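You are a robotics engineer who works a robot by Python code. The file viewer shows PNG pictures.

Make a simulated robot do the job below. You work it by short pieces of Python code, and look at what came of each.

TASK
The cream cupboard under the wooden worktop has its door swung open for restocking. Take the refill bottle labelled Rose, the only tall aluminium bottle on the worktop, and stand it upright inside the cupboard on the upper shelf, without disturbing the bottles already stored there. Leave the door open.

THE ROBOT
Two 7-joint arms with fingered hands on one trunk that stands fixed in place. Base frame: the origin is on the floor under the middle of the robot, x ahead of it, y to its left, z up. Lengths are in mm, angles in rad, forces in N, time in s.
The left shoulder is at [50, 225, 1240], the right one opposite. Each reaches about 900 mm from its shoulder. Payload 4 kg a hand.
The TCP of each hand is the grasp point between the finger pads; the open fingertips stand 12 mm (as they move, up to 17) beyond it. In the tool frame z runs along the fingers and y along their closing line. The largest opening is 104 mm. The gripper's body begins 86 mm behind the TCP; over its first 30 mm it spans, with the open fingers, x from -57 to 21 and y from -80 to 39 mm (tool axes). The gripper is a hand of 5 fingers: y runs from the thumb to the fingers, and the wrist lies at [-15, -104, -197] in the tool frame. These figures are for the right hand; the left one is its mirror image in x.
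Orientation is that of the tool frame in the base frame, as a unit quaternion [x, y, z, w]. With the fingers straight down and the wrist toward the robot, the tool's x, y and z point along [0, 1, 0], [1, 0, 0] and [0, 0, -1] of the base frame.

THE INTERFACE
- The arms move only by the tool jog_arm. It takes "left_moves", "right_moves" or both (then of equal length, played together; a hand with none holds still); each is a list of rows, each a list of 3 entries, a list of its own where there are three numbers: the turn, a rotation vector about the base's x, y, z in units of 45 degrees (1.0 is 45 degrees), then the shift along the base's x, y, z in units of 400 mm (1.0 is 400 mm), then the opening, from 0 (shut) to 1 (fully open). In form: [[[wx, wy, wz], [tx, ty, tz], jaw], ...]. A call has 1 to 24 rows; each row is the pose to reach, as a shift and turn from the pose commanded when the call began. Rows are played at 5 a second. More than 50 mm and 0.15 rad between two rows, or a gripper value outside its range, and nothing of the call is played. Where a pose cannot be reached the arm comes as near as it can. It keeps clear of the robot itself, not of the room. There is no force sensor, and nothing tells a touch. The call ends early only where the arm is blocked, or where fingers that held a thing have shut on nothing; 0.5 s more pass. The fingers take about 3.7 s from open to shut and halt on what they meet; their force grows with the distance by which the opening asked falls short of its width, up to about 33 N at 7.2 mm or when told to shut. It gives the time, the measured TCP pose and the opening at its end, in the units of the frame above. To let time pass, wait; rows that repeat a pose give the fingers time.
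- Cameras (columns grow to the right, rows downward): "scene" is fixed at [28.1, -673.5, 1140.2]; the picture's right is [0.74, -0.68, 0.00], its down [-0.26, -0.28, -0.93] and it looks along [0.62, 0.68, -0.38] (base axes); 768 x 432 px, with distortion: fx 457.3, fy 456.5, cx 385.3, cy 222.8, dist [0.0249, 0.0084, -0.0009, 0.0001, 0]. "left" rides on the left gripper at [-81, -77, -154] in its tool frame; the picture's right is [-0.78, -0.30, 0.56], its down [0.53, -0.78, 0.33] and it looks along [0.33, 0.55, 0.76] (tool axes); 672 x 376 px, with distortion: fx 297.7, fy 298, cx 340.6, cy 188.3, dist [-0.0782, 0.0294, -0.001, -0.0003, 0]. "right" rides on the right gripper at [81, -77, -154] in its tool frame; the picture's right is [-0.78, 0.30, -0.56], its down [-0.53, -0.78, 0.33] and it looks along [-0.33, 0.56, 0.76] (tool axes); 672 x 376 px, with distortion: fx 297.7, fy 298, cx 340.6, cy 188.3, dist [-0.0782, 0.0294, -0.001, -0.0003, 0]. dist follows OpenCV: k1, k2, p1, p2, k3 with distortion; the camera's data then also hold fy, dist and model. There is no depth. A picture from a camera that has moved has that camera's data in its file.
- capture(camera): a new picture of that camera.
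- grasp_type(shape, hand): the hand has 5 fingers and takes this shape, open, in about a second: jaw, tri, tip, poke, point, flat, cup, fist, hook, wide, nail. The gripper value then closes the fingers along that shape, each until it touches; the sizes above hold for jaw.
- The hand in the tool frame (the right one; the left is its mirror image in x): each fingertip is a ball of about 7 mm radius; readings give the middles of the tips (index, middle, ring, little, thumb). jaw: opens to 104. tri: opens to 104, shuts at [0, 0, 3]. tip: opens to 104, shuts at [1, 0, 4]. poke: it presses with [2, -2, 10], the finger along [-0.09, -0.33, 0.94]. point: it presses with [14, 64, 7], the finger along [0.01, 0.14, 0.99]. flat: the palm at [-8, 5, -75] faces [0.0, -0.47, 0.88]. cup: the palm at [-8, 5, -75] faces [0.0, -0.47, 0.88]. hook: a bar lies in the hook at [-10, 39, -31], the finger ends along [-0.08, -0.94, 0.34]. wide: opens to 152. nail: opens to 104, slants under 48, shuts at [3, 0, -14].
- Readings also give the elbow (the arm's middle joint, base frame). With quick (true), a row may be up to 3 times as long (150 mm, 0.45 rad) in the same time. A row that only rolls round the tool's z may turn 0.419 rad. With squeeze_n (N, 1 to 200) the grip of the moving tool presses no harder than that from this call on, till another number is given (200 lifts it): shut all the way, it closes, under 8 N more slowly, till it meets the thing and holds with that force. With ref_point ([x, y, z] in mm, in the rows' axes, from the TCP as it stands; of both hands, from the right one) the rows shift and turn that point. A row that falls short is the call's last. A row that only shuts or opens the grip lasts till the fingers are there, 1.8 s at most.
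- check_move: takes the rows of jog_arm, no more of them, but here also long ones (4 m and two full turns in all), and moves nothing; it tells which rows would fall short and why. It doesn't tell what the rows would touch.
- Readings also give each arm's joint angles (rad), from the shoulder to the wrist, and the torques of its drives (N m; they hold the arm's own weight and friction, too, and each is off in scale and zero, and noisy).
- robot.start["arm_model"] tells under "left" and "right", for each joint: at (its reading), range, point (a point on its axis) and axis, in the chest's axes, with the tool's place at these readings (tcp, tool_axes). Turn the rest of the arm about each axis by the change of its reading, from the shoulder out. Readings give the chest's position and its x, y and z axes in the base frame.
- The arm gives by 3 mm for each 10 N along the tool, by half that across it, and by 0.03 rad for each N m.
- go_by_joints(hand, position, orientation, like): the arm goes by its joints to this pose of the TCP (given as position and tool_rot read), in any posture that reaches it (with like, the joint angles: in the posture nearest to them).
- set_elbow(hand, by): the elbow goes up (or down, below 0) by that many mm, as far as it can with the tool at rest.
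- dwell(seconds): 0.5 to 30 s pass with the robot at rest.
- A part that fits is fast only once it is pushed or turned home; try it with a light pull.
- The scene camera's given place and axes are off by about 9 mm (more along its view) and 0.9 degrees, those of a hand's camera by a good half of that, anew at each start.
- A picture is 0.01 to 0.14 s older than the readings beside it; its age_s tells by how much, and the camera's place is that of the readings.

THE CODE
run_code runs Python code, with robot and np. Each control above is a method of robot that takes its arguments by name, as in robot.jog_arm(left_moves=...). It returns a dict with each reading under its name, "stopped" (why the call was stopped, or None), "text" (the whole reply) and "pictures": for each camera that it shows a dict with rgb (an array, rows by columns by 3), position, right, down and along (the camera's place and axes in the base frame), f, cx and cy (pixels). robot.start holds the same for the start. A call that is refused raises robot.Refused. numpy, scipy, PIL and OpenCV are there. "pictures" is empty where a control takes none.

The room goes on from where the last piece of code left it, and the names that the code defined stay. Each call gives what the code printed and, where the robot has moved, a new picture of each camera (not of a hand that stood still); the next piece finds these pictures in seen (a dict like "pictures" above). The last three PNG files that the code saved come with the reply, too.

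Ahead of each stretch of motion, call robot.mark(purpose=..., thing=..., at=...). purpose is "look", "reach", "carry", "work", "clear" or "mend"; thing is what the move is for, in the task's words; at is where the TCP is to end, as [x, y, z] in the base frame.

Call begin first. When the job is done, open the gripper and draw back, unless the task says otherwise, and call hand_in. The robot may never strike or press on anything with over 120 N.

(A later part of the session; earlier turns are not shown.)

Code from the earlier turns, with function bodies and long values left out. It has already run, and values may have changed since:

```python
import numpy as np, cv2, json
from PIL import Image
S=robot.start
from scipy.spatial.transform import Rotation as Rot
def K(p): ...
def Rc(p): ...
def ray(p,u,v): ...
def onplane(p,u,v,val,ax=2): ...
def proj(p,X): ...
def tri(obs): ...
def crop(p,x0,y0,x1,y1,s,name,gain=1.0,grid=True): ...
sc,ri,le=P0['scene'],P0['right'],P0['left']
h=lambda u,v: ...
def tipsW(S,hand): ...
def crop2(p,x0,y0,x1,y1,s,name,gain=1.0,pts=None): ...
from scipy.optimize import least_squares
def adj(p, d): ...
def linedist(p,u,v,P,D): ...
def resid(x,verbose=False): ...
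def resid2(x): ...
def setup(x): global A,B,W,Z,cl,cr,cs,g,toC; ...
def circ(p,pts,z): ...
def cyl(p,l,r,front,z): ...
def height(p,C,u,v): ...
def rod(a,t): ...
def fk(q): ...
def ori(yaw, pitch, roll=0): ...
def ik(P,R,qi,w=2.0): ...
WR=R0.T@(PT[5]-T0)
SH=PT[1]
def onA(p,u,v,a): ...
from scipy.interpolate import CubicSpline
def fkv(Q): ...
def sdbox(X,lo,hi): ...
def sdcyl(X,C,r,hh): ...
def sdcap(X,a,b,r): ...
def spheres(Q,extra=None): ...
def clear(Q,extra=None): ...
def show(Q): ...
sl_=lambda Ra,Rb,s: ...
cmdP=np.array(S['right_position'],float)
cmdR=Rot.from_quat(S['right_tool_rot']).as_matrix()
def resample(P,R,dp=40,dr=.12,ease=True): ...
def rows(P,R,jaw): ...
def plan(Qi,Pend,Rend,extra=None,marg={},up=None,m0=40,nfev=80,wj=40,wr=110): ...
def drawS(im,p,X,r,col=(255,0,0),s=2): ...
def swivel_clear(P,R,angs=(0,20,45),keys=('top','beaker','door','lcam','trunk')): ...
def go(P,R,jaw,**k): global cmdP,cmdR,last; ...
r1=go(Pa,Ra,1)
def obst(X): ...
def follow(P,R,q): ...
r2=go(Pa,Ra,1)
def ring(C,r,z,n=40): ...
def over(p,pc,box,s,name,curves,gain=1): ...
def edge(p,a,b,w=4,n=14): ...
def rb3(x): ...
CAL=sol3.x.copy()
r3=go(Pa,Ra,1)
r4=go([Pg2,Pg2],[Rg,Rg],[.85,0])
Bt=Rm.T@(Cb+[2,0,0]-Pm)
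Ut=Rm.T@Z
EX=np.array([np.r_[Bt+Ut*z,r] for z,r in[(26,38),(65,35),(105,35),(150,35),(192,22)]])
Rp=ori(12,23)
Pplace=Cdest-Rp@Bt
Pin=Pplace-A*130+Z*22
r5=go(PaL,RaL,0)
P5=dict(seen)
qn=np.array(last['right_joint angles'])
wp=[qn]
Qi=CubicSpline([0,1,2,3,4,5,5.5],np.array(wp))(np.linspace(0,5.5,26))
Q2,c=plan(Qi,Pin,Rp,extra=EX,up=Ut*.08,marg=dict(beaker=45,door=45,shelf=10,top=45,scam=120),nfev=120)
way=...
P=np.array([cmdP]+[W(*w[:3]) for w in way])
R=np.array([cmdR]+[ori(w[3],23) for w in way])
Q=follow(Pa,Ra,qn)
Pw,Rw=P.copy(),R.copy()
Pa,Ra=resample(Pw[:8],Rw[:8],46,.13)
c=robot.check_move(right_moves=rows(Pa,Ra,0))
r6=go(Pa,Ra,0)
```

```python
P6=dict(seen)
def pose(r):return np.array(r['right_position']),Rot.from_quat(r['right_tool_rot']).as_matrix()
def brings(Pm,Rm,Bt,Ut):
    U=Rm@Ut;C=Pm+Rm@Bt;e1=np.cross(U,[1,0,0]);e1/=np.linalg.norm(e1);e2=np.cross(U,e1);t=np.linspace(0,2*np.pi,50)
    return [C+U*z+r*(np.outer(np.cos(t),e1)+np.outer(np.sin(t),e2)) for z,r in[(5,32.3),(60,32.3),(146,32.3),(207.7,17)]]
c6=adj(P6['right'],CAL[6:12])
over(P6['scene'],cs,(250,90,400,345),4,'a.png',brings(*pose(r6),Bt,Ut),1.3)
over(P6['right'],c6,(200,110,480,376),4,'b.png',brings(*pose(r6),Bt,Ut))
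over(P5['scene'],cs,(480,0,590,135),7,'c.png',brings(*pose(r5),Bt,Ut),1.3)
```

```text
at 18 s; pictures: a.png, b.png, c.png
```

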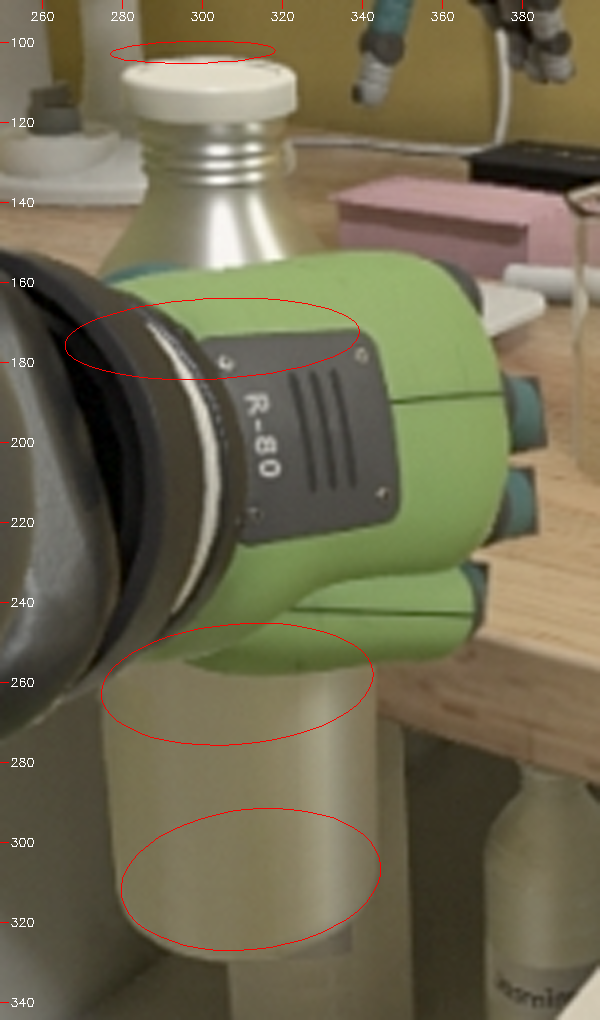

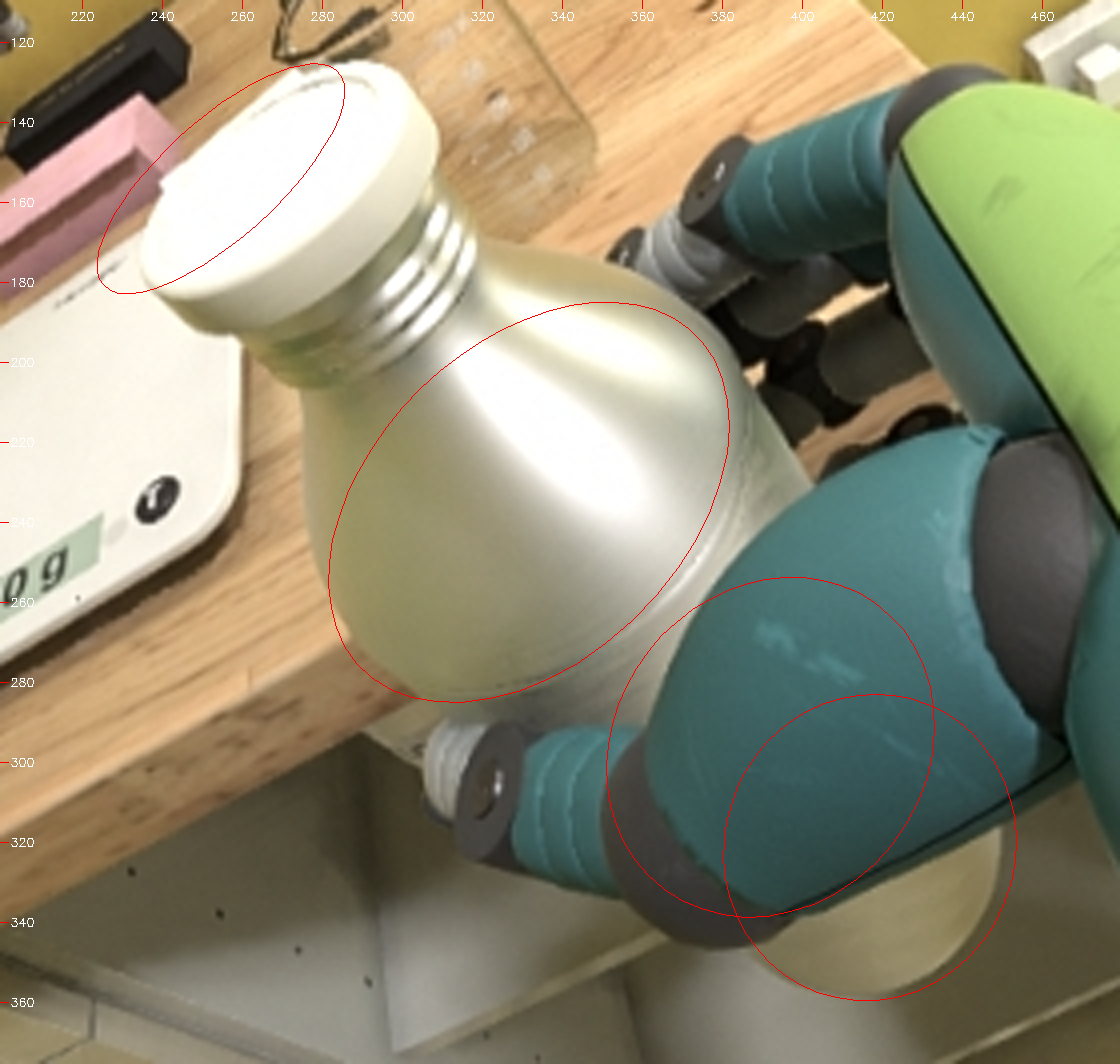

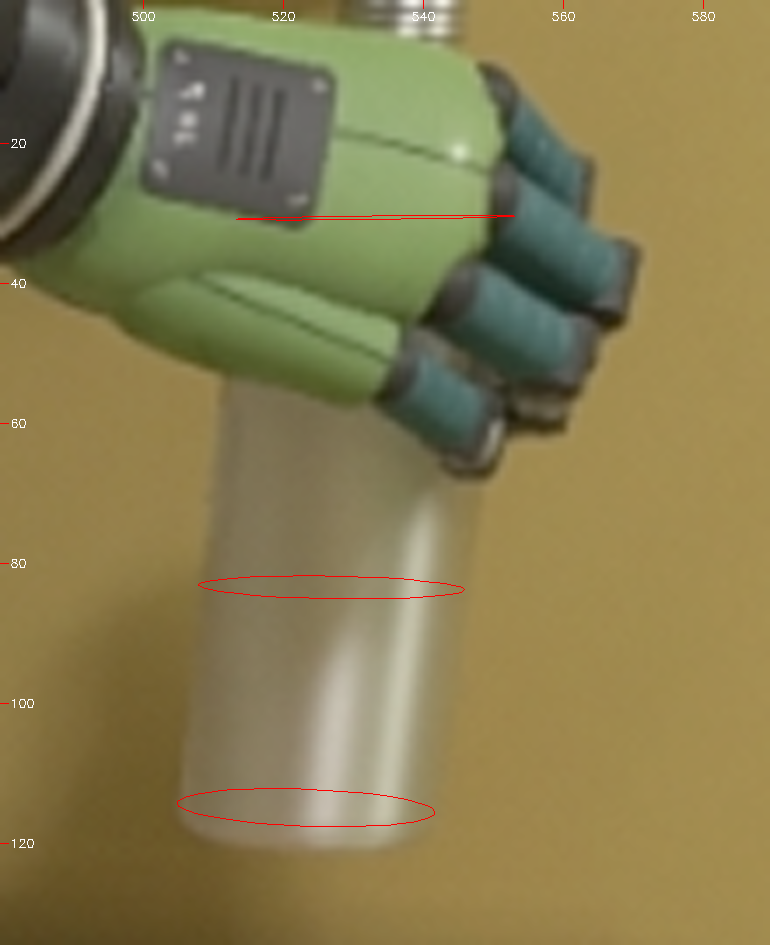

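```python
Pm,Rm=pose(r6)
def fb(x):
    Bn=Bt+x[:3];Un=Rot.from_rotvec(np.radians([0,x[3],x[4]])).apply(Ut)
    rg=brings(Pm,Rm,Bn,Un);top=rg[3][:-1].mean(0)
    s0=proj(cs,rg[0]);s1=proj(cs,rg[1]);h0=proj(c6,rg[0]);r5_=brings(*pose(r5),Bn,Un);t0=proj(cs,r5_[0]);t1=proj(cs,r5_[1])
    return np.r_[(proj(cs,top)[0]-(302,107.5))/2,(proj(c6,top)[0]-(268.4,152))/1.5,
      ((s0[:,0].min()+s0[:,0].max())/2-311)/2,(s0[:,1].max()-329)/2,((s1[:,0].min()+s1[:,0].max())/2-309.2)/2,
      h0[:,0].max()-451.5,h0[:,1].max()-359,(t0[:,0].min()-504.8),(t1[:,0].min()-508.5),t0[:,1].max()-119,x/10]
s=least_squares(fb,np.zeros(5));print(s.x,s.fun)
Bn=Bt+s.x[:3];Un=Rot.from_rotvec(np.radians([0,s.x[3],s.x[4]])).apply(Ut)
def upright(R):
    u=R@Un;v=np.cross(u,Z);return Rot.from_rotvec(v/np.linalg.norm(v)*np.arcsin(np.linalg.norm(v))).as_matrix()@R
Rp=upright(ori(12,23));zs=g['zs'];Cdest=W(403,-322,zs);Pplace=Cdest-Rp@Bn;print(toC(Pplace),np.degrees(Rot.from_matrix(Rp@ori(12,23).T).as_rotvec()))
way=[(143,-325,930,51),(146,-302,850,43),(164,-302,775,33),(204,-311,714,22),(270,-321,680,13)]
P=np.array([cmdP]+[W(*w[:3]) for w in way]);R=np.array([cmdR]+[upright(ori(w[3],23)) for w in way])
Pa,Ra=resample(P,R,42,.12);print(len(Pa),np.linalg.norm(Pa+Ra@WR-SH,axis=1))
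Q=follow(Pa,Ra,np.array(last['right_joint angles']));print(clear(Q,EX))
c=robot.check_move(right_moves=rows(np.r_[Pa,[Pplace]],np.r_[Ra,[Rp]],0));print(c['text'])
print('shelf corner',[toC(v) if i==0 else v for i,v in enumerate(tri([(cs,238.5,369),(c6,297.5,372.5)]))])
```

```text
[-1.1  0.2  3.7  2.4  0.4] [-0.1 -0.5 -0.  -0.1  0.5 -0.2  0.2 -0.1  0.3  0.3 -0.3  0.6 -0.1  0.   0.4  0.2  0. ]
[ 409.6 -319.6  652. ] [-1.4  1.8 -0. ]
12 [291.7 290.6 296.5 312.9 337.6 366.8 397.6 428.3 455.9 477.5 490.9 497.8]
{'top': (41, 3, 0), 'rail': (86, 10, 21), 'door': (42, 3, 11), 'rside': (53, 11, 2), 'lside': (245, 10, 4), 'shelf': (42, 11, 17), 'beaker': (150, 0, 0), 'glass': (269, 11, 21), 'funnel': (431, 11, 21), 'alc': (190, 11, 4), 'jas': (161, 11, 20), 'musk': (193, 11, 20), 'lcam': (384, 0, 0), 'lhand': (411, 11, 21), 'lhand2': (440, 0, 21), 'trunk': (-59, 11, 22), 'scam': (161, 0, 15), 'wshelf': (549, 0, 21), 'brace': (586, 0, 21), 'wall': (561, 11, 20)}
right hand would fall short: row 11, 12, 13 (row 11: the arm would meet the robot's body; short by 18.0 mm and 0.035 rad; another posture of the arm reaches the last pose)
right fingertips at the last pose, as now bent (base frame): [[506.0, -215.0, 656.0], [501.0, -221.0, 641.0], [492.0, -225.0, 627.0], [474.0, -230.0, 620.0], [469.0, -156.0, 651.0]]
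shelf corner [array([322.2,  -2.9, 517.1]), [0.8, 0.8]]
at 18 s; pictures: scene
```

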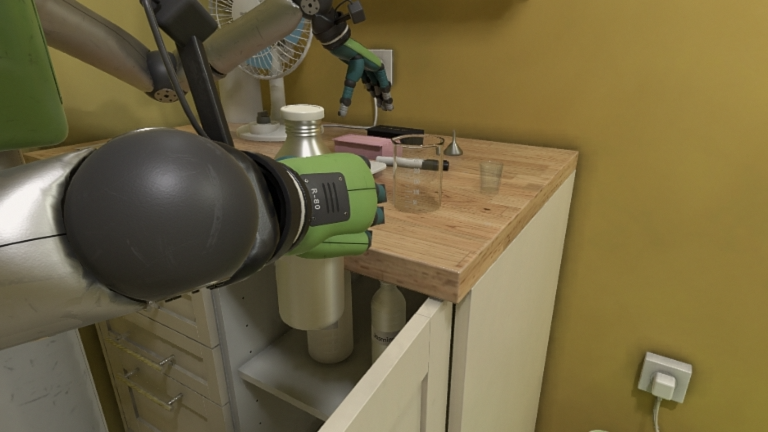

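```python
def variant(way,yf,bf,dp=42):
    P=np.array([cmdP]+[W(*w[:3]) for w in way]);R=np.array([cmdR]+[upright(ori(w[3],23)) for w in way])
    Pa,Ra=resample(P,R,dp,.12);Rp=upright(ori(yf,23));Pp=W(403,bf,zs)-Rp@Bn
    c=robot.check_move(right_moves=rows(np.r_[Pa,[Pp+Z*15,Pp,Pp-A*170+Z*30]],np.r_[Ra,[Rp]*3],0));print(len(Pa),c['text'].split('\n')[0]);return Pa,Ra
V={}
V[0]=([(141,-321,927,51),(146,-300,850,43),(164,-301,775,33),(204,-311,712,22),(270,-321,677,13)],12,-322)
V[1]=([(148,-335,930,45),(153,-322,850,33),(168,-322,775,23),(206,-324,714,16),(270,-324,680,12)],12,-322)
V[2]=([(146,-328,930,51),(152,-310,850,45),(168,-312,775,38),(206,-320,714,30),(270,-326,680,23)],20,-322)
V[3]=([(148,-335,930,47),(153,-322,850,38),(168,-322,775,30),(206,-326,714,25),(270,-330,680,21)],20,-322)
V[4]=([(148,-335,930,49),(153,-318,850,42),(168,-318,775,37),(206,-322,714,33),(270,-326,680,30)],28,-322)
for k,v in V.items():print(k,end=' ');variant(*v)
```

```text
0 12 right hand would fall short: row 11, 12, 13, 14, 15 (row 11: the arm would meet the robot's body; short by 16.0 mm and 0.035 rad; another posture of the arm reaches the last pose)
1 12 right hand would fall short: row 10, 12, 13, 14, 15 (row 10: the arm would meet the robot's body; short by 23.0 mm and 0.017 rad; another posture of the arm reaches the last pose)
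2 12 every row is in reach
3 12 every row is in reach
4 12 every row is in reach
at 18 s; pictures: scene
```

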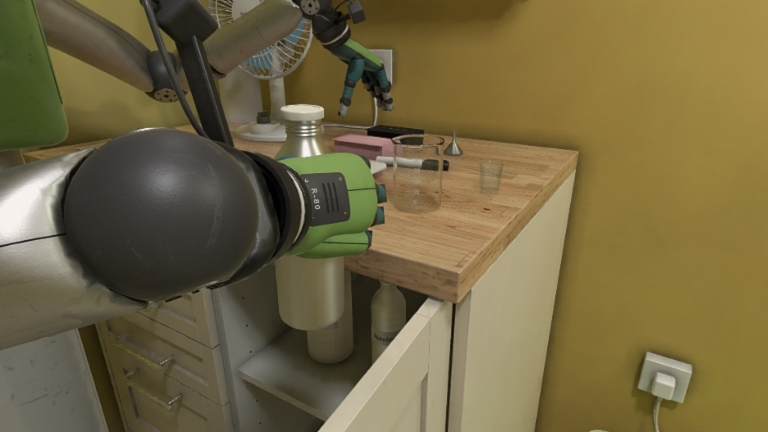

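```python
Pa,Ra=variant(*V[4])
Q=follow(Pa,Ra,np.array(last['right_joint angles']));cl_=clear(Q,EX);print(cl_)
assert min(cl_[k][0] for k in('top','door','rail','rside'))>=28
robot.mark(purpose='carry',thing='refill bottle labelled Rose',at=Pa[-1].round().tolist())
r7=go(Pa,Ra,0)
```

```text
12 every row is in reach
{'top': (36, 3, 0), 'rail': (86, 10, 21), 'door': (32, 3, 11), 'rside': (42, 11, 8), 'lside': (257, 11, 4), 'shelf': (41, 11, 17), 'beaker': (150, 0, 0), 'glass': (267, 11, 21), 'funnel': (432, 11, 21), 'alc': (202, 11, 20), 'jas': (162, 11, 20), 'musk': (178, 11, 0), 'lcam': (385, 0, 0), 'lhand': (413, 11, 21), 'lhand2': (441, 0, 21), 'trunk': (39, 10, 22), 'scam': (160, 0, 15), 'wshelf': (548, 0, 21), 'brace': (586, 0, 21), 'wall': (547, 11, 0)}
stopped None t 20.9 pos [352.4, -233.9, 681.5] err [-0.2  0.2  1.5] [-0.  -0.1  0.1] gap 49.3
q [-0.552, -0.033, 0.241, 1.593, 2.046, -0.405, -0.812] tau [0.16, 0.91, 0.23, 8.42, 0.78, -0.92, 0.13] elbowC [-174.6 -176.8  932.5] tips [[5.2, 34.9, 4.3], [-11.0, 37.7, 4.1], [-28.3, 36.1, -0.3], [-42.2, 31.9, -10.9], [-0.1, -35.3, 2.9]]
at 21 s; pictures: scene, right
```

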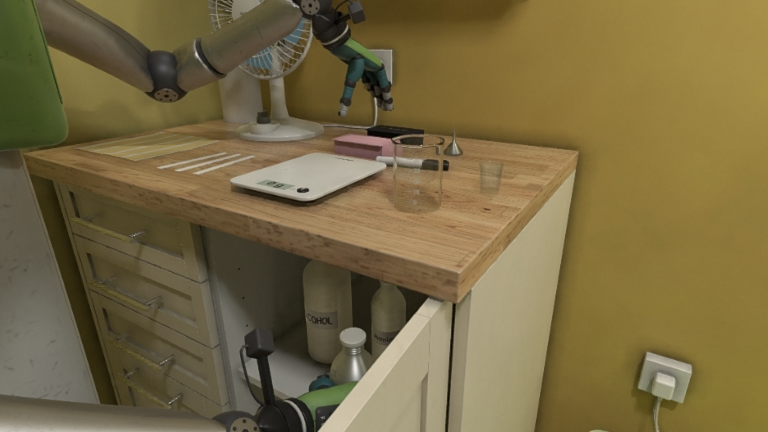

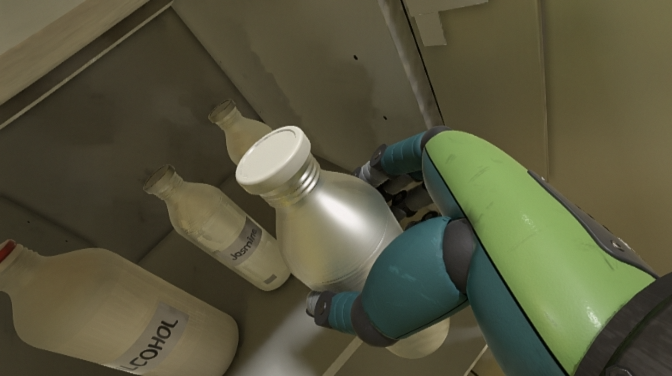

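```python
P7=dict(seen);c7=adj(P7['right'],CAL[6:12])
ln=lambda a,b:np.linspace(W(*a),W(*b),30)
Ca,ra=cyl(cr,(69,68),(173,70),(130,110.5),zs+2);Cj,rj=cyl(cr,(221,78),(270,103),(240,122),zs+2);Cm,rm=cyl(cr,(298,81),(333,111),(305,121),zs+2)
print(toC([Ca,Cj,Cm]),ra,rj,rm)
cur=[ring(Ca,ra,2),ring(Cj,rj,2),ring(Cj,17,205),ring(Cm,17,205),ln((g['a_s'],-445,zs),(g['a_s'],-150,zs)),ring(Cdest,32,0)]+brings(*pose(r7),Bn,Un)[::3]
over(P7['right'],c7,(120,80,480,376),4,'a.png',cur,1.5)
X,e=tri([(cr,235.5,109),(c7,270.5,279)]);print('jas mark',toC(X),e)
X,e=tri([(cs,352.5,333),(c7,268.9,151.3)]);print('cap',toC(X),e,toC(brings(*pose(r7),Bn,Un)[3][:-1].mean(0)))
over(P5['scene'],cs,(220,250,420,432),5,'b.png',[ring(Ca,ra,2),ring(Cj,rj,2),ring(Cj,rj,146),ln((g['a_s'],-445,zs),(g['a_s'],g['sl'],zs))],1.6)
```

```text
[[ 463.5 -124.2  523.6]
 [ 486.2 -254.5  523.6]
 [ 526.  -356.   523.6]] 46.4965911477471 33.03498491978235 33.77256455644426
jas mark [ 458.9 -247.3  536.4] [0.1, 0.1]
cap [ 265.6 -330.1  760.1] [1.3, 1.3] [ 264.2 -330.   758.8]
at 21 s; pictures: a.png, b.png
```

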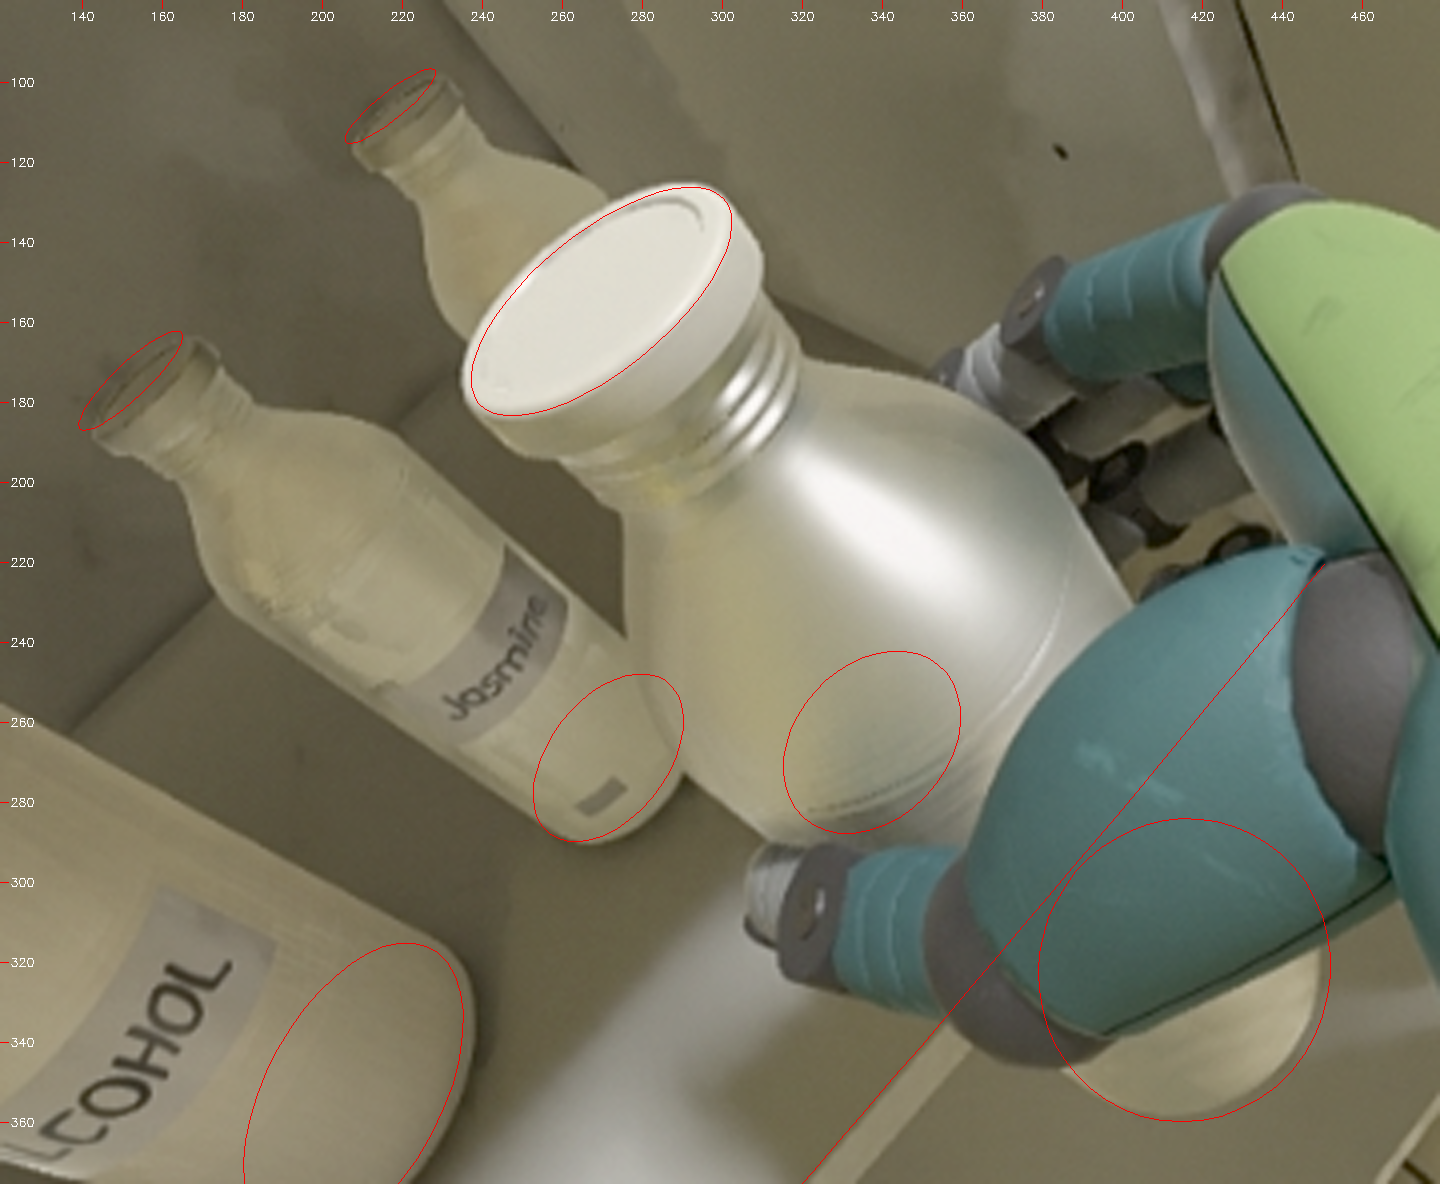

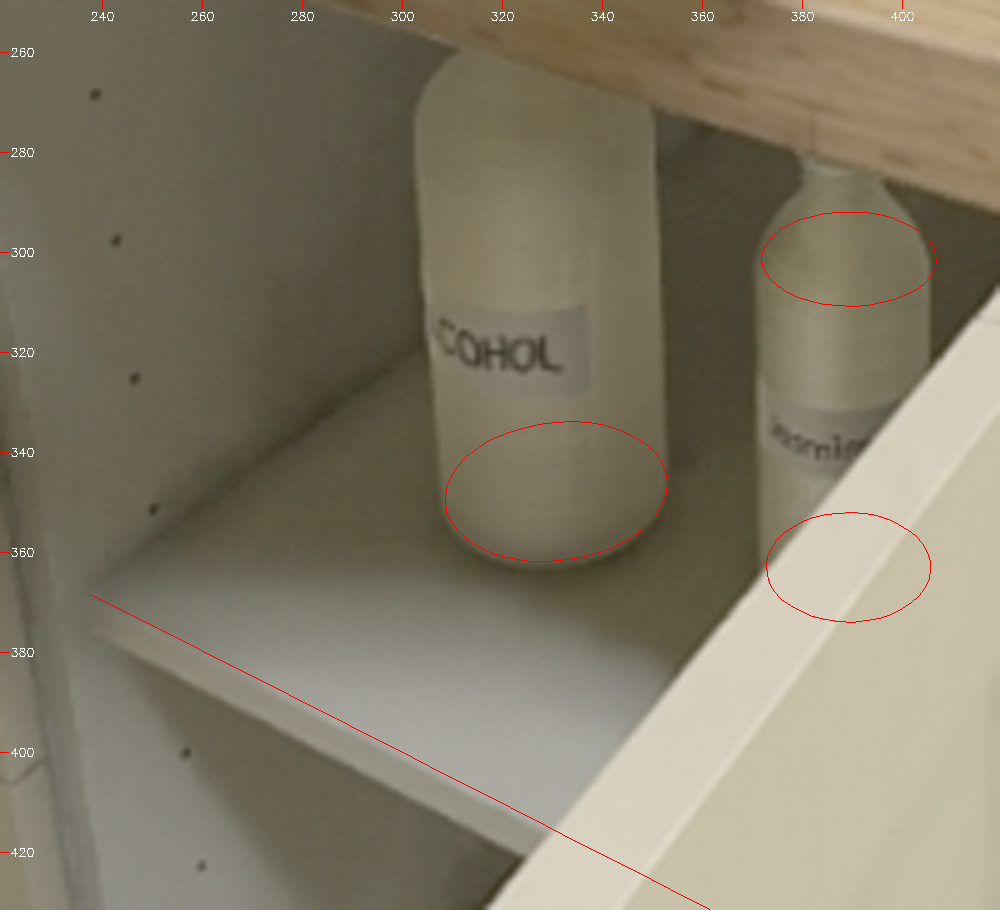

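```python
Rp=upright(ori(28,23));Cdest=W(405,-324,519);Pplace=Cdest-Rp@Bn
pc=toC(Pplace);p0=toC(cmdP)
fr=[.1,.3,.54,.76,.92,1,1,1,1];dz=[27,24,22,20,17,12,6,2.5,0]
Pa=np.array([W(p0[0]+(pc[0]-p0[0])*f,p0[1]+(pc[1]-p0[1])*f,pc[2]+d) for f,d in zip(fr,dz)]);Ra=np.array([sl_(cmdR,Rp,f) for f in fr])
Q=follow(Pa,Ra,np.array(last['right_joint angles']));cl_=clear(Q,EX);print(cl_)
c=robot.check_move(right_moves=rows(Pa,Ra,0));print(c['text']);assert 'every row is in reach' in c['text']
assert min(cl_[k][0] for k in('top','door','rail','rside','jas','musk'))>=20
robot.mark(purpose='carry',thing='refill bottle labelled Rose',at=Pa[-1].round().tolist())
r8=go(Pa,Ra,0)
```

```text
{'top': (30, 3, 16), 'rail': (19, 5, 16), 'door': (41, 0, 8), 'rside': (38, 1, 8), 'lside': (250, 5, 4), 'shelf': (-12, 8, 17), 'beaker': (109, 5, 16), 'glass': (198, 5, 21), 'funnel': (316, 5, 21), 'alc': (104, 8, 4), 'jas': (34, 7, 20), 'musk': (39, 6, 0), 'lcam': (389, 5, 16), 'lhand': (344, 5, 21), 'lhand2': (403, 5, 21), 'trunk': (30, 7, 22), 'scam': (327, 0, 25), 'wshelf': (639, 5, 16), 'brace': (616, 5, 21), 'wall': (408, 6, 0)}
every row is in reach
right fingertips at the last pose, as now bent (base frame): [[514.0, -208.0, 653.0], [510.0, -214.0, 638.0], [502.0, -221.0, 625.0], [487.0, -231.0, 617.0], [462.0, -161.0, 648.0]]
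Traceback (most recent call last):
  File "code33", line 8, in <module>
    assert min(cl_[k][0] for k in('top','door','rail','rside','jas','musk'))>=20
           ^^^^^^^^^^^^^^^^^^^^^^^^^^^^^^^^^^^^^^^^^^^^^^^^^^^^^^^^^^^^^^^^^^^^^
AssertionError
at 21 s; pictures: scene
```

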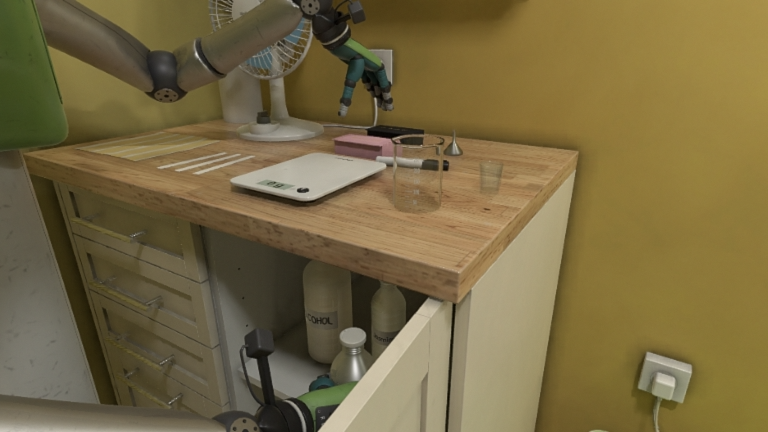

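```python
robot.mark(purpose='carry',thing='refill bottle labelled Rose',at=Pa[-1].round().tolist())
r8=go(Pa,Ra,0)
```

```text
stopped None t 23.1 pos [485.6, -188.2, 650.0] err [ 0.1 -0.5  0.6] [ 0.3  0.  -0.1] gap 49.3
q [-0.199, -0.044, 0.12, 1.281, 2.183, -0.234, -0.997] tau [6.56, -0.73, -0.94, 8.43, 0.23, -1.28, 0.11] elbowC [ -61.7 -203.6  893.3] tips [[5.2, 34.9, 4.3], [-11.0, 37.7, 4.1], [-28.3, 36.1, -0.3], [-42.2, 31.9, -10.9], [-0.7, -34.8, 2.7]]
at 23 s; pictures: scene, right
```

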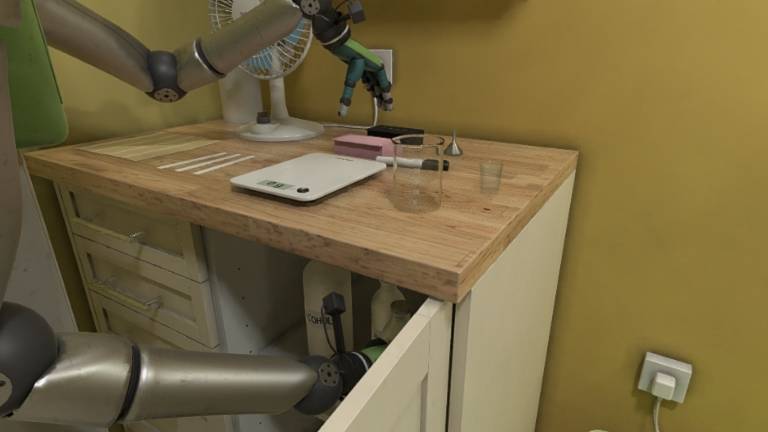

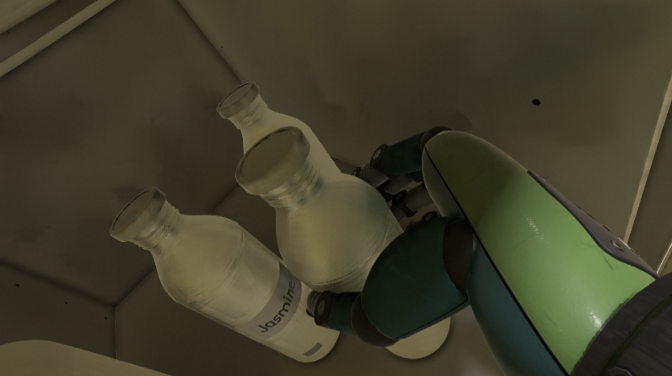

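```python
P8=dict(seen);c8=adj(P8['right'],CAL[6:12])
cur=[ring(Cj,rj,2),ring(Cj,17,205),ring(Cm,17,205)]+brings(*pose(r8),Bn,Un)[::3]
over(P8['right'],c8,(100,70,480,376),4,'a.png',cur,2)
crop(P7['right'],130,85,250,205,8,'b.png',1.8)
crop(P8['right'],100,70,280,260,6,'c.png',2)
print('rose cap',toC(cur[-1][:-1].mean(0)))
# gravity model from unloaded readings
def feats(r):
    q=np.array(r['right_joint angles']);F=[]
    for i in range(7):
        d=np.zeros(7);d[i]=1e-4;a=fk(q+d);b=fk(q)
        F.append([(a[2][3,2]-b[2][3,2]),(a[2][5,2]-b[2][5,2]),(a[0][2]-b[0][2])])
    return np.array(F)/1e-4/1000
U=[S,r1,r2,r3];w=np.linalg.lstsq(np.concatenate([feats(r) for r in U]),np.concatenate([r['right_joint torques'] for r in U]),rcond=None)[0]
for n,r in dict(S=S,r1=r1,r2=r2,r3=r3,r4=r4,r5=r5,r6=r6,r7=r7,r8=r8).items():
    F=feats(r);e=np.array(r['right_joint torques'])-F@w;print(n,round(F[:,2]@e/(F[:,2]@F[:,2]),1),e.round(2).tolist())
```

```text
rose cap [ 404.8 -324.9  727.2]
S 0.7 [0.45, 0.07, -0.62, 0.22, -0.2, 0.14, -0.01]
r1 -0.1 [-0.05, -0.28, -0.56, 0.23, -0.52, -0.23, -0.27]
r2 -0.5 [-0.09, -0.35, -0.92, -0.26, -0.04, -0.11, -0.3]
r3 0.2 [0.42, -0.23, -0.89, -0.14, -0.2, -0.13, -0.29]
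r4 -0.6 [-0.22, -0.02, -1.21, -0.66, -0.09, -0.04, -0.12]
r5 4.5 [3.93, -0.67, 0.45, 1.29, -0.62, 0.41, -0.16]
r6 5.2 [1.3, 1.2, 0.18, 1.62, 0.38, 0.39, -0.04]
r7 4.2 [1.22, 0.27, -0.2, 2.12, 0.12, -0.16, -0.1]
r8 4.3 [2.2, -0.4, -0.68, 1.92, -0.22, -0.32, -0.12]
at 23 s; pictures: a.png, b.png, c.png
```

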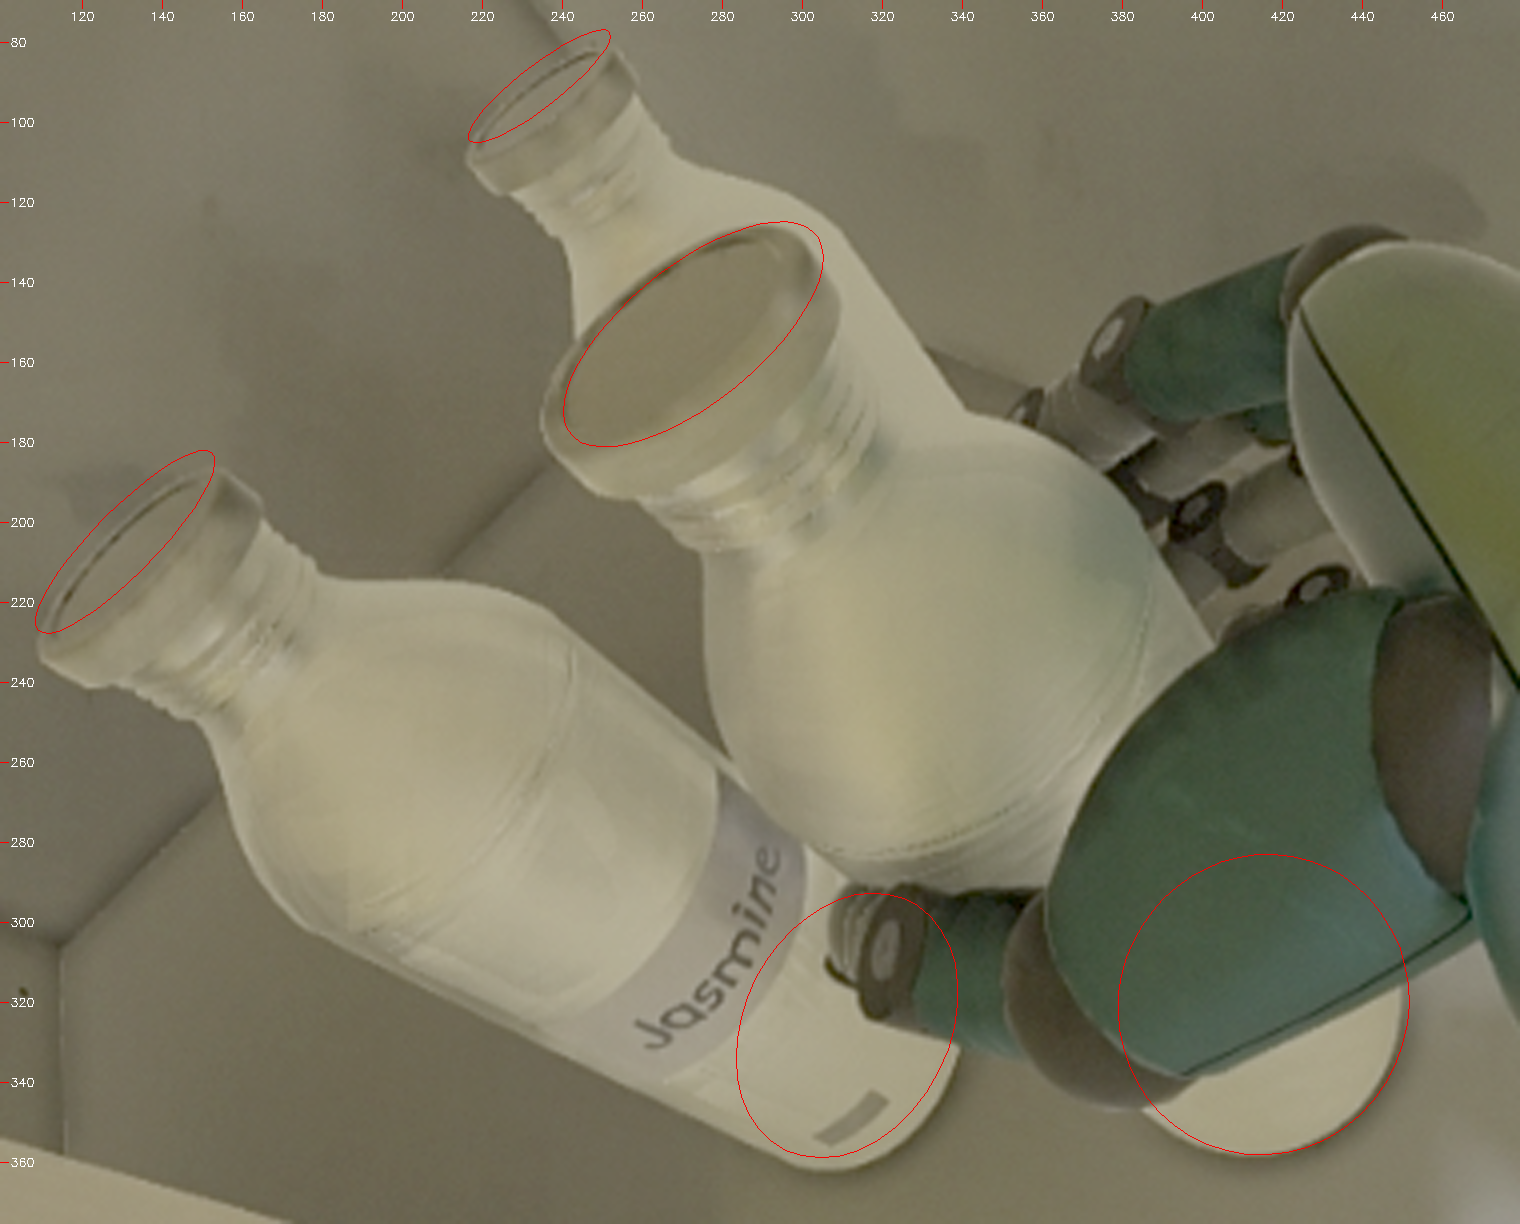

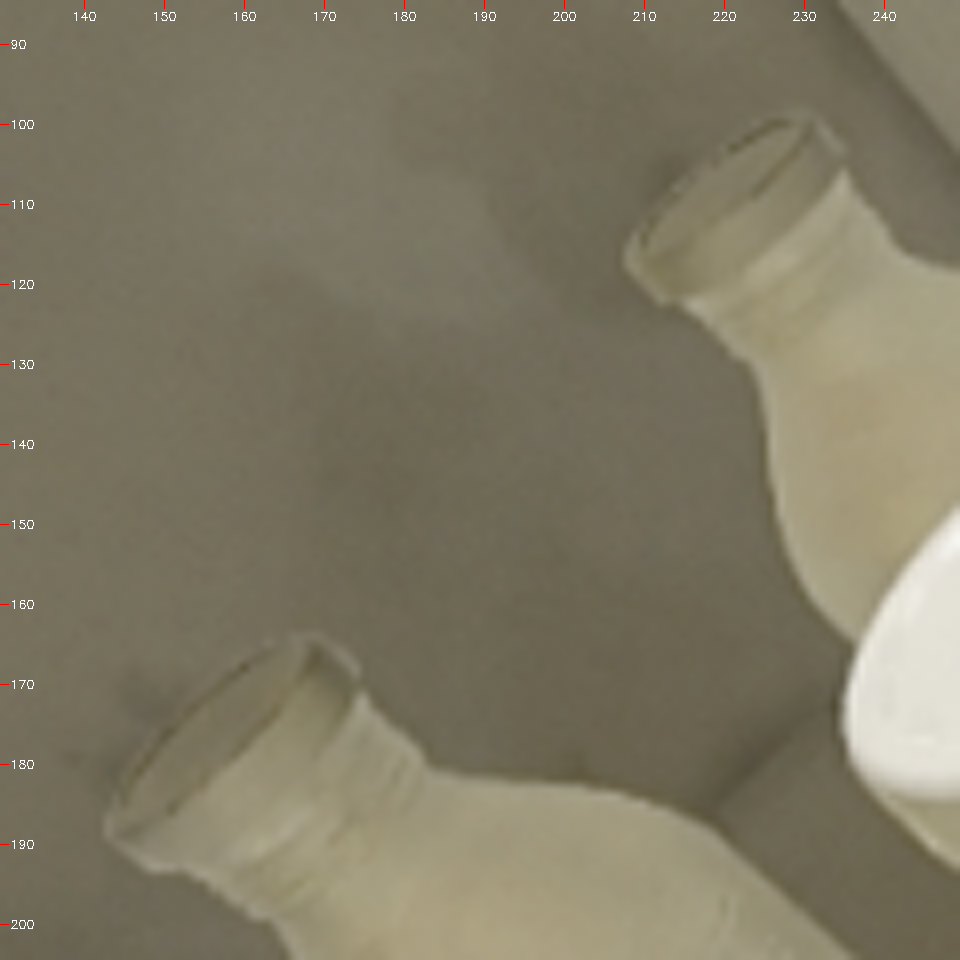

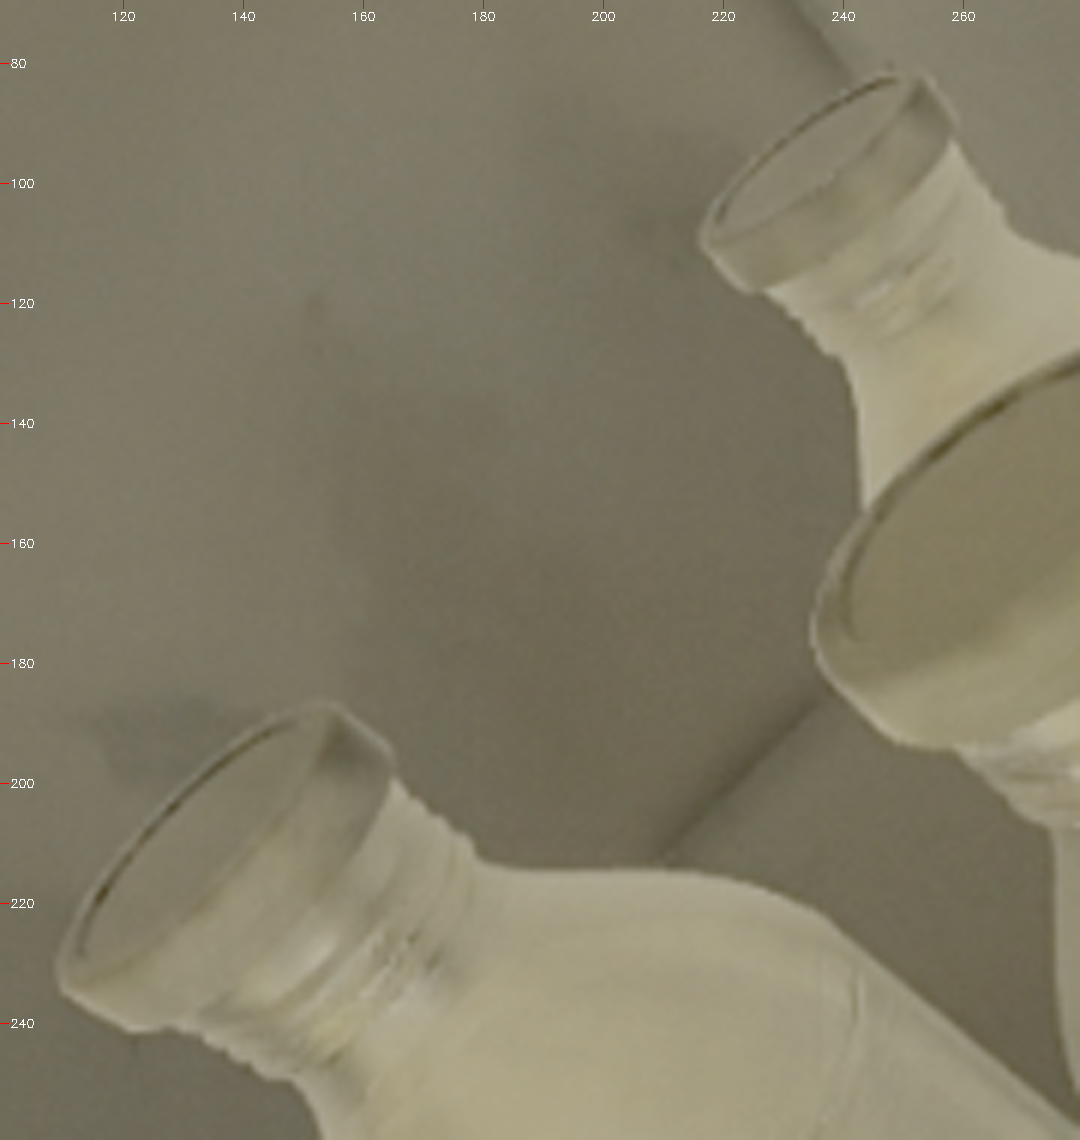

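```python
X,e=tri([(c7,156.2,176.3),(c8,132.5,210.3)]);print('jas cap',toC(X),e)
X,e=tri([(c7,219.5,107.7),(c8,234.7,95.7)]);print('musk cap',toC(X),e)
X,e=tri([(cr,235.5,109),(c7,270,278.5),(c8,312.5,349.3)]);print('jas mark',toC(X),e)
def capz(c,a,b,D=34.6):
    o,d1=ray(c,*a);_,d2=ray(c,*b);an=np.arccos(d1@d2);m=(d1+d2)/np.linalg.norm(d1+d2);return toC(o+m*D/2/np.sin(an/2))
print(capz(c8,(109.5,233),(155.5,187)),capz(c8,(216,109.5),(253,81.5)),capz(c8,(237,180),(300,128)))
def load(r):
    F=feats(r);e=np.array(r['right_joint torques'])-F@w;return round(F[:,2]@e/(F[:,2]@F[:,2]),1)
```

```text
jas cap [ 449.3 -261.5  735. ] [0.9, 0.9]
musk cap [ 554.8 -359.9  718.6] [0.1, 0.1]
jas mark [ 453.8 -246.5  542.2] [0.7, 2.0, 1.8]
[ 480.1 -254.2  727.2] [ 518.3 -352.2  727.7] [ 403.9 -323.1  727.9]
at 23 s; pictures: none, as the robot has not moved
```

```python
robot.mark(purpose='carry',thing='refill bottle labelled Rose',at=(cmdP-Z*3).round().tolist())
r9=go([cmdP-Z*1.5,cmdP-Z*3],[Rp,Rp],0);print('load',load(r9))
```

```text
stopped None t 23.7 pos [485.9, -188.0, 648.4] err [ 0.4 -0.3  2. ] [ 0.1 -0.2 -0.1] gap 49.3
q [-0.195, -0.031, 0.101, 1.271, 2.269, -0.23, -1.068] tau [3.67, -1.2, -0.99, 5.74, -0.13, -0.45, -0.01] elbowC [ -62.9 -207.2  892. ] tips [[5.2, 34.9, 4.3], [-11.0, 37.7, 4.1], [-28.3, 36.1, -0.3], [-42.2, 31.9, -10.9], [-0.2, -35.1, 3.1]]
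load -1.7
at 24 s; pictures: scene
```

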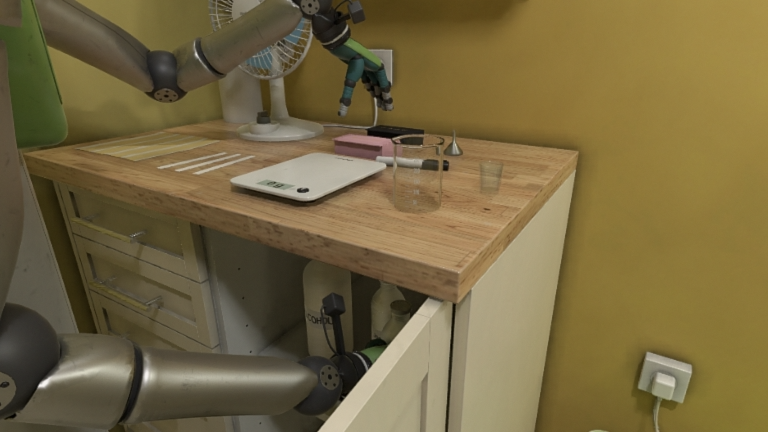

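```python
robot.mark(purpose='clear',thing='refill bottle labelled Rose',at=cmdP.round().tolist())
r10=go([cmdP],[Rp],1)
pc=toC(cmdP)
P=np.array([cmdP,W(pc[0]-50,pc[1]-11,pc[2]+3),W(pc[0]-120,pc[1]-13,pc[2]+12),W(pc[0]-200,pc[1]-10,pc[2]+25)])
Pa,Ra=resample(P,np.array([Rp]*4),32)
Q=follow(Pa,Ra,np.array(last['right_joint angles']));print(clear(Q))
X,r_,*_=spheres(Q);print((sdcyl(X,Cdest,32.5,208)-r_).min(1))
print(robot.check_move(right_moves=rows(Pa,Ra,1))['text'])
p=robot.capture(camera='right')['pictures']['right'];crop(p,100,60,520,376,3,'a.png',1.8)
```

```text
stopped None t 25.5 pos [484.7, -187.7, 645.6] err [-0.8 -0.  -0.8] [ 0.1  0.1 -0. ] gap 101.5
q [-0.195, -0.035, 0.103, 1.267, 2.265, -0.23, -1.068] tau [4.68, 0.15, -1.19, 6.17, 0.02, -0.63, -0.04] elbowC [ -64.9 -206.2  892.4] tips [[6.2, 57.4, 3.6], [-10.7, 58.2, 3.9], [-26.7, 58.7, 1.5], [-42.5, 53.2, -16.5], [0.5, -60.4, 1.4]]
{'top': (52, 1, 16), 'rail': (36, 0, 16), 'door': (34, 4, 8), 'rside': (29, 3, 8), 'lside': (252, 0, 4), 'shelf': (83, 0, 3), 'beaker': (125, 0, 16), 'glass': (243, 0, 16), 'funnel': (364, 0, 0), 'alc': (111, 0, 4), 'jas': (67, 0, 4), 'musk': (49, 0, 0), 'lcam': (406, 0, 16), 'lhand': (370, 0, 16), 'lhand2': (433, 0, 16), 'trunk': (32, 0, 17), 'scam': (292, 8, 15), 'wshelf': (657, 0, 16), 'brace': (663, 0, 16), 'wall': (418, 0, 0)}
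[ 12.2   9.9  17.   32.2  52.4  75.7 100.6 118.6 127.7]
every row is in reach
right fingertips at the last pose, as now bent (base frame): [[341.0, -292.0, 676.0], [337.0, -297.0, 661.0], [331.0, -304.0, 647.0], [311.0, -317.0, 642.0], [255.0, -211.0, 671.0]]
at 26 s; pictures: scene, right, a.png
```

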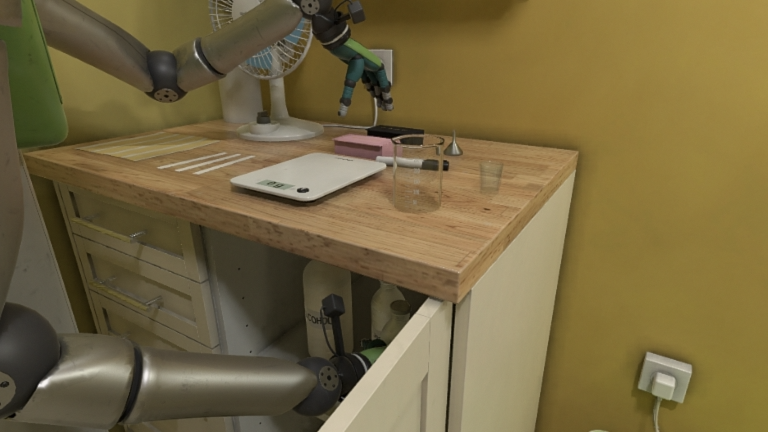

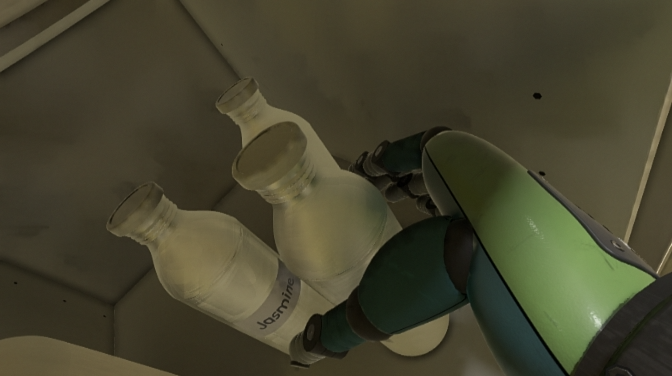

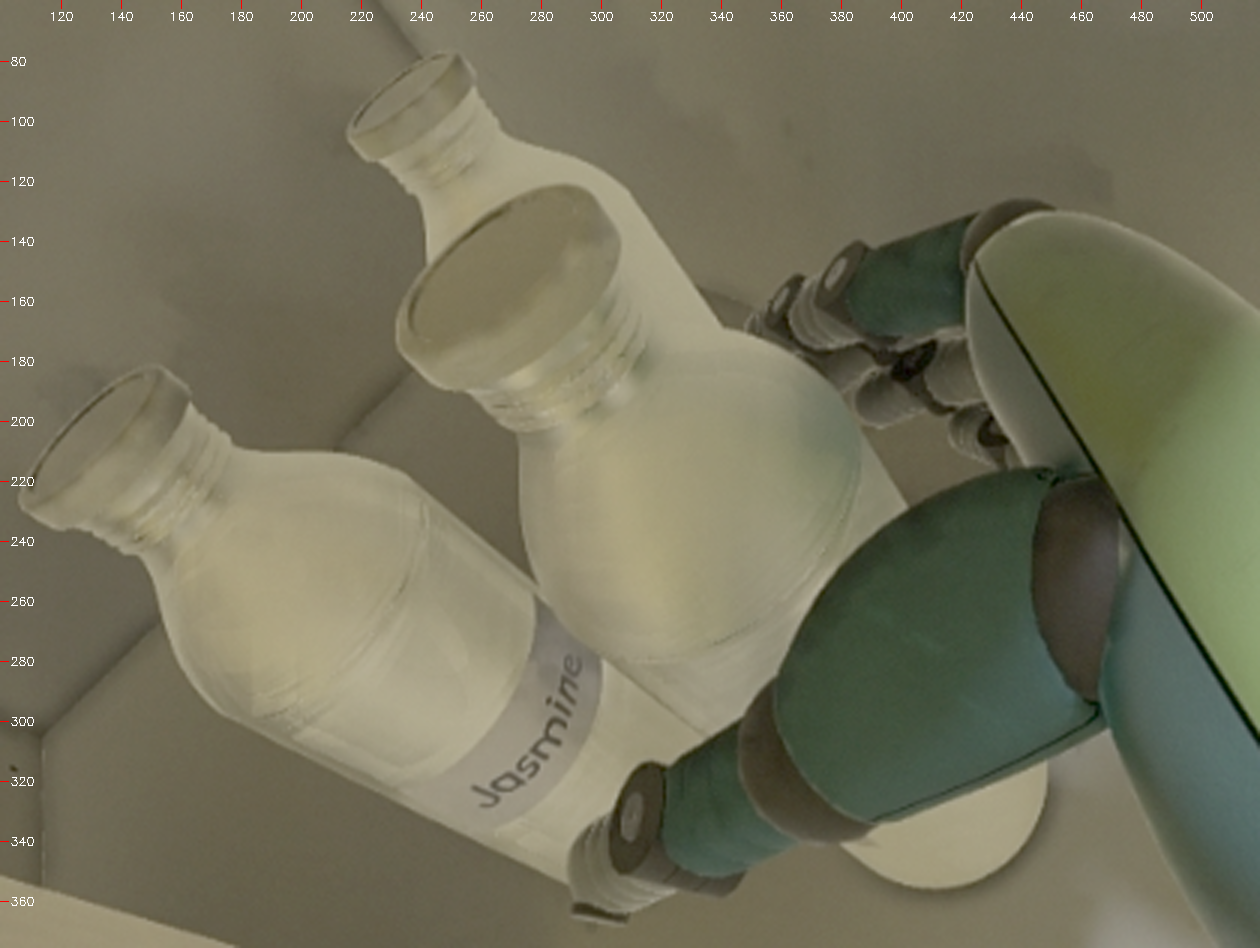

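```python
robot.mark(purpose='clear',thing='refill bottle labelled Rose',at=Pa[-1].round().tolist())
r11=go(Pa,Ra,1)
p=robot.capture(camera='right')['pictures']['right'];c9=adj(p,CAL[6:12])
over(p,c9,(0,60,480,376),3,'a.png',[ring(Ca,ra,0),ring(Cj,rj,0),ring(Cj,17,203),ring(Cm,17,203),ring(Cdest,32,3),ring(Cdest,17,207)],1.7)
q=robot.capture(camera='scene')['pictures']['scene']
Image.fromarray(cv2.resize(np.r_[sc['rgb'][100:380,130:600],q['rgb'][100:380,130:600]],None,fx=2,fy=2,interpolation=cv2.INTER_CUBIC)).save('b.png')
```

```text
stopped None t 27.7 pos [296.2, -254.6, 673.2] err [-0.8  0.4  1.8] [ 0.1  0.1 -0. ] gap 101.5
q [-0.667, 0.003, 0.243, 1.587, 2.353, -0.44, -1.059] tau [-2.61, 0.71, 0.38, 5.34, 0.24, -0.7, -0.02] elbowC [-210.1 -176.3  954. ] tips [[6.2, 57.4, 3.6], [-10.7, 58.2, 3.9], [-26.7, 58.7, 1.5], [-42.5, 53.2, -16.5], [0.5, -60.4, 1.4]]
at 28 s; pictures: scene, right, a.png, b.png
```

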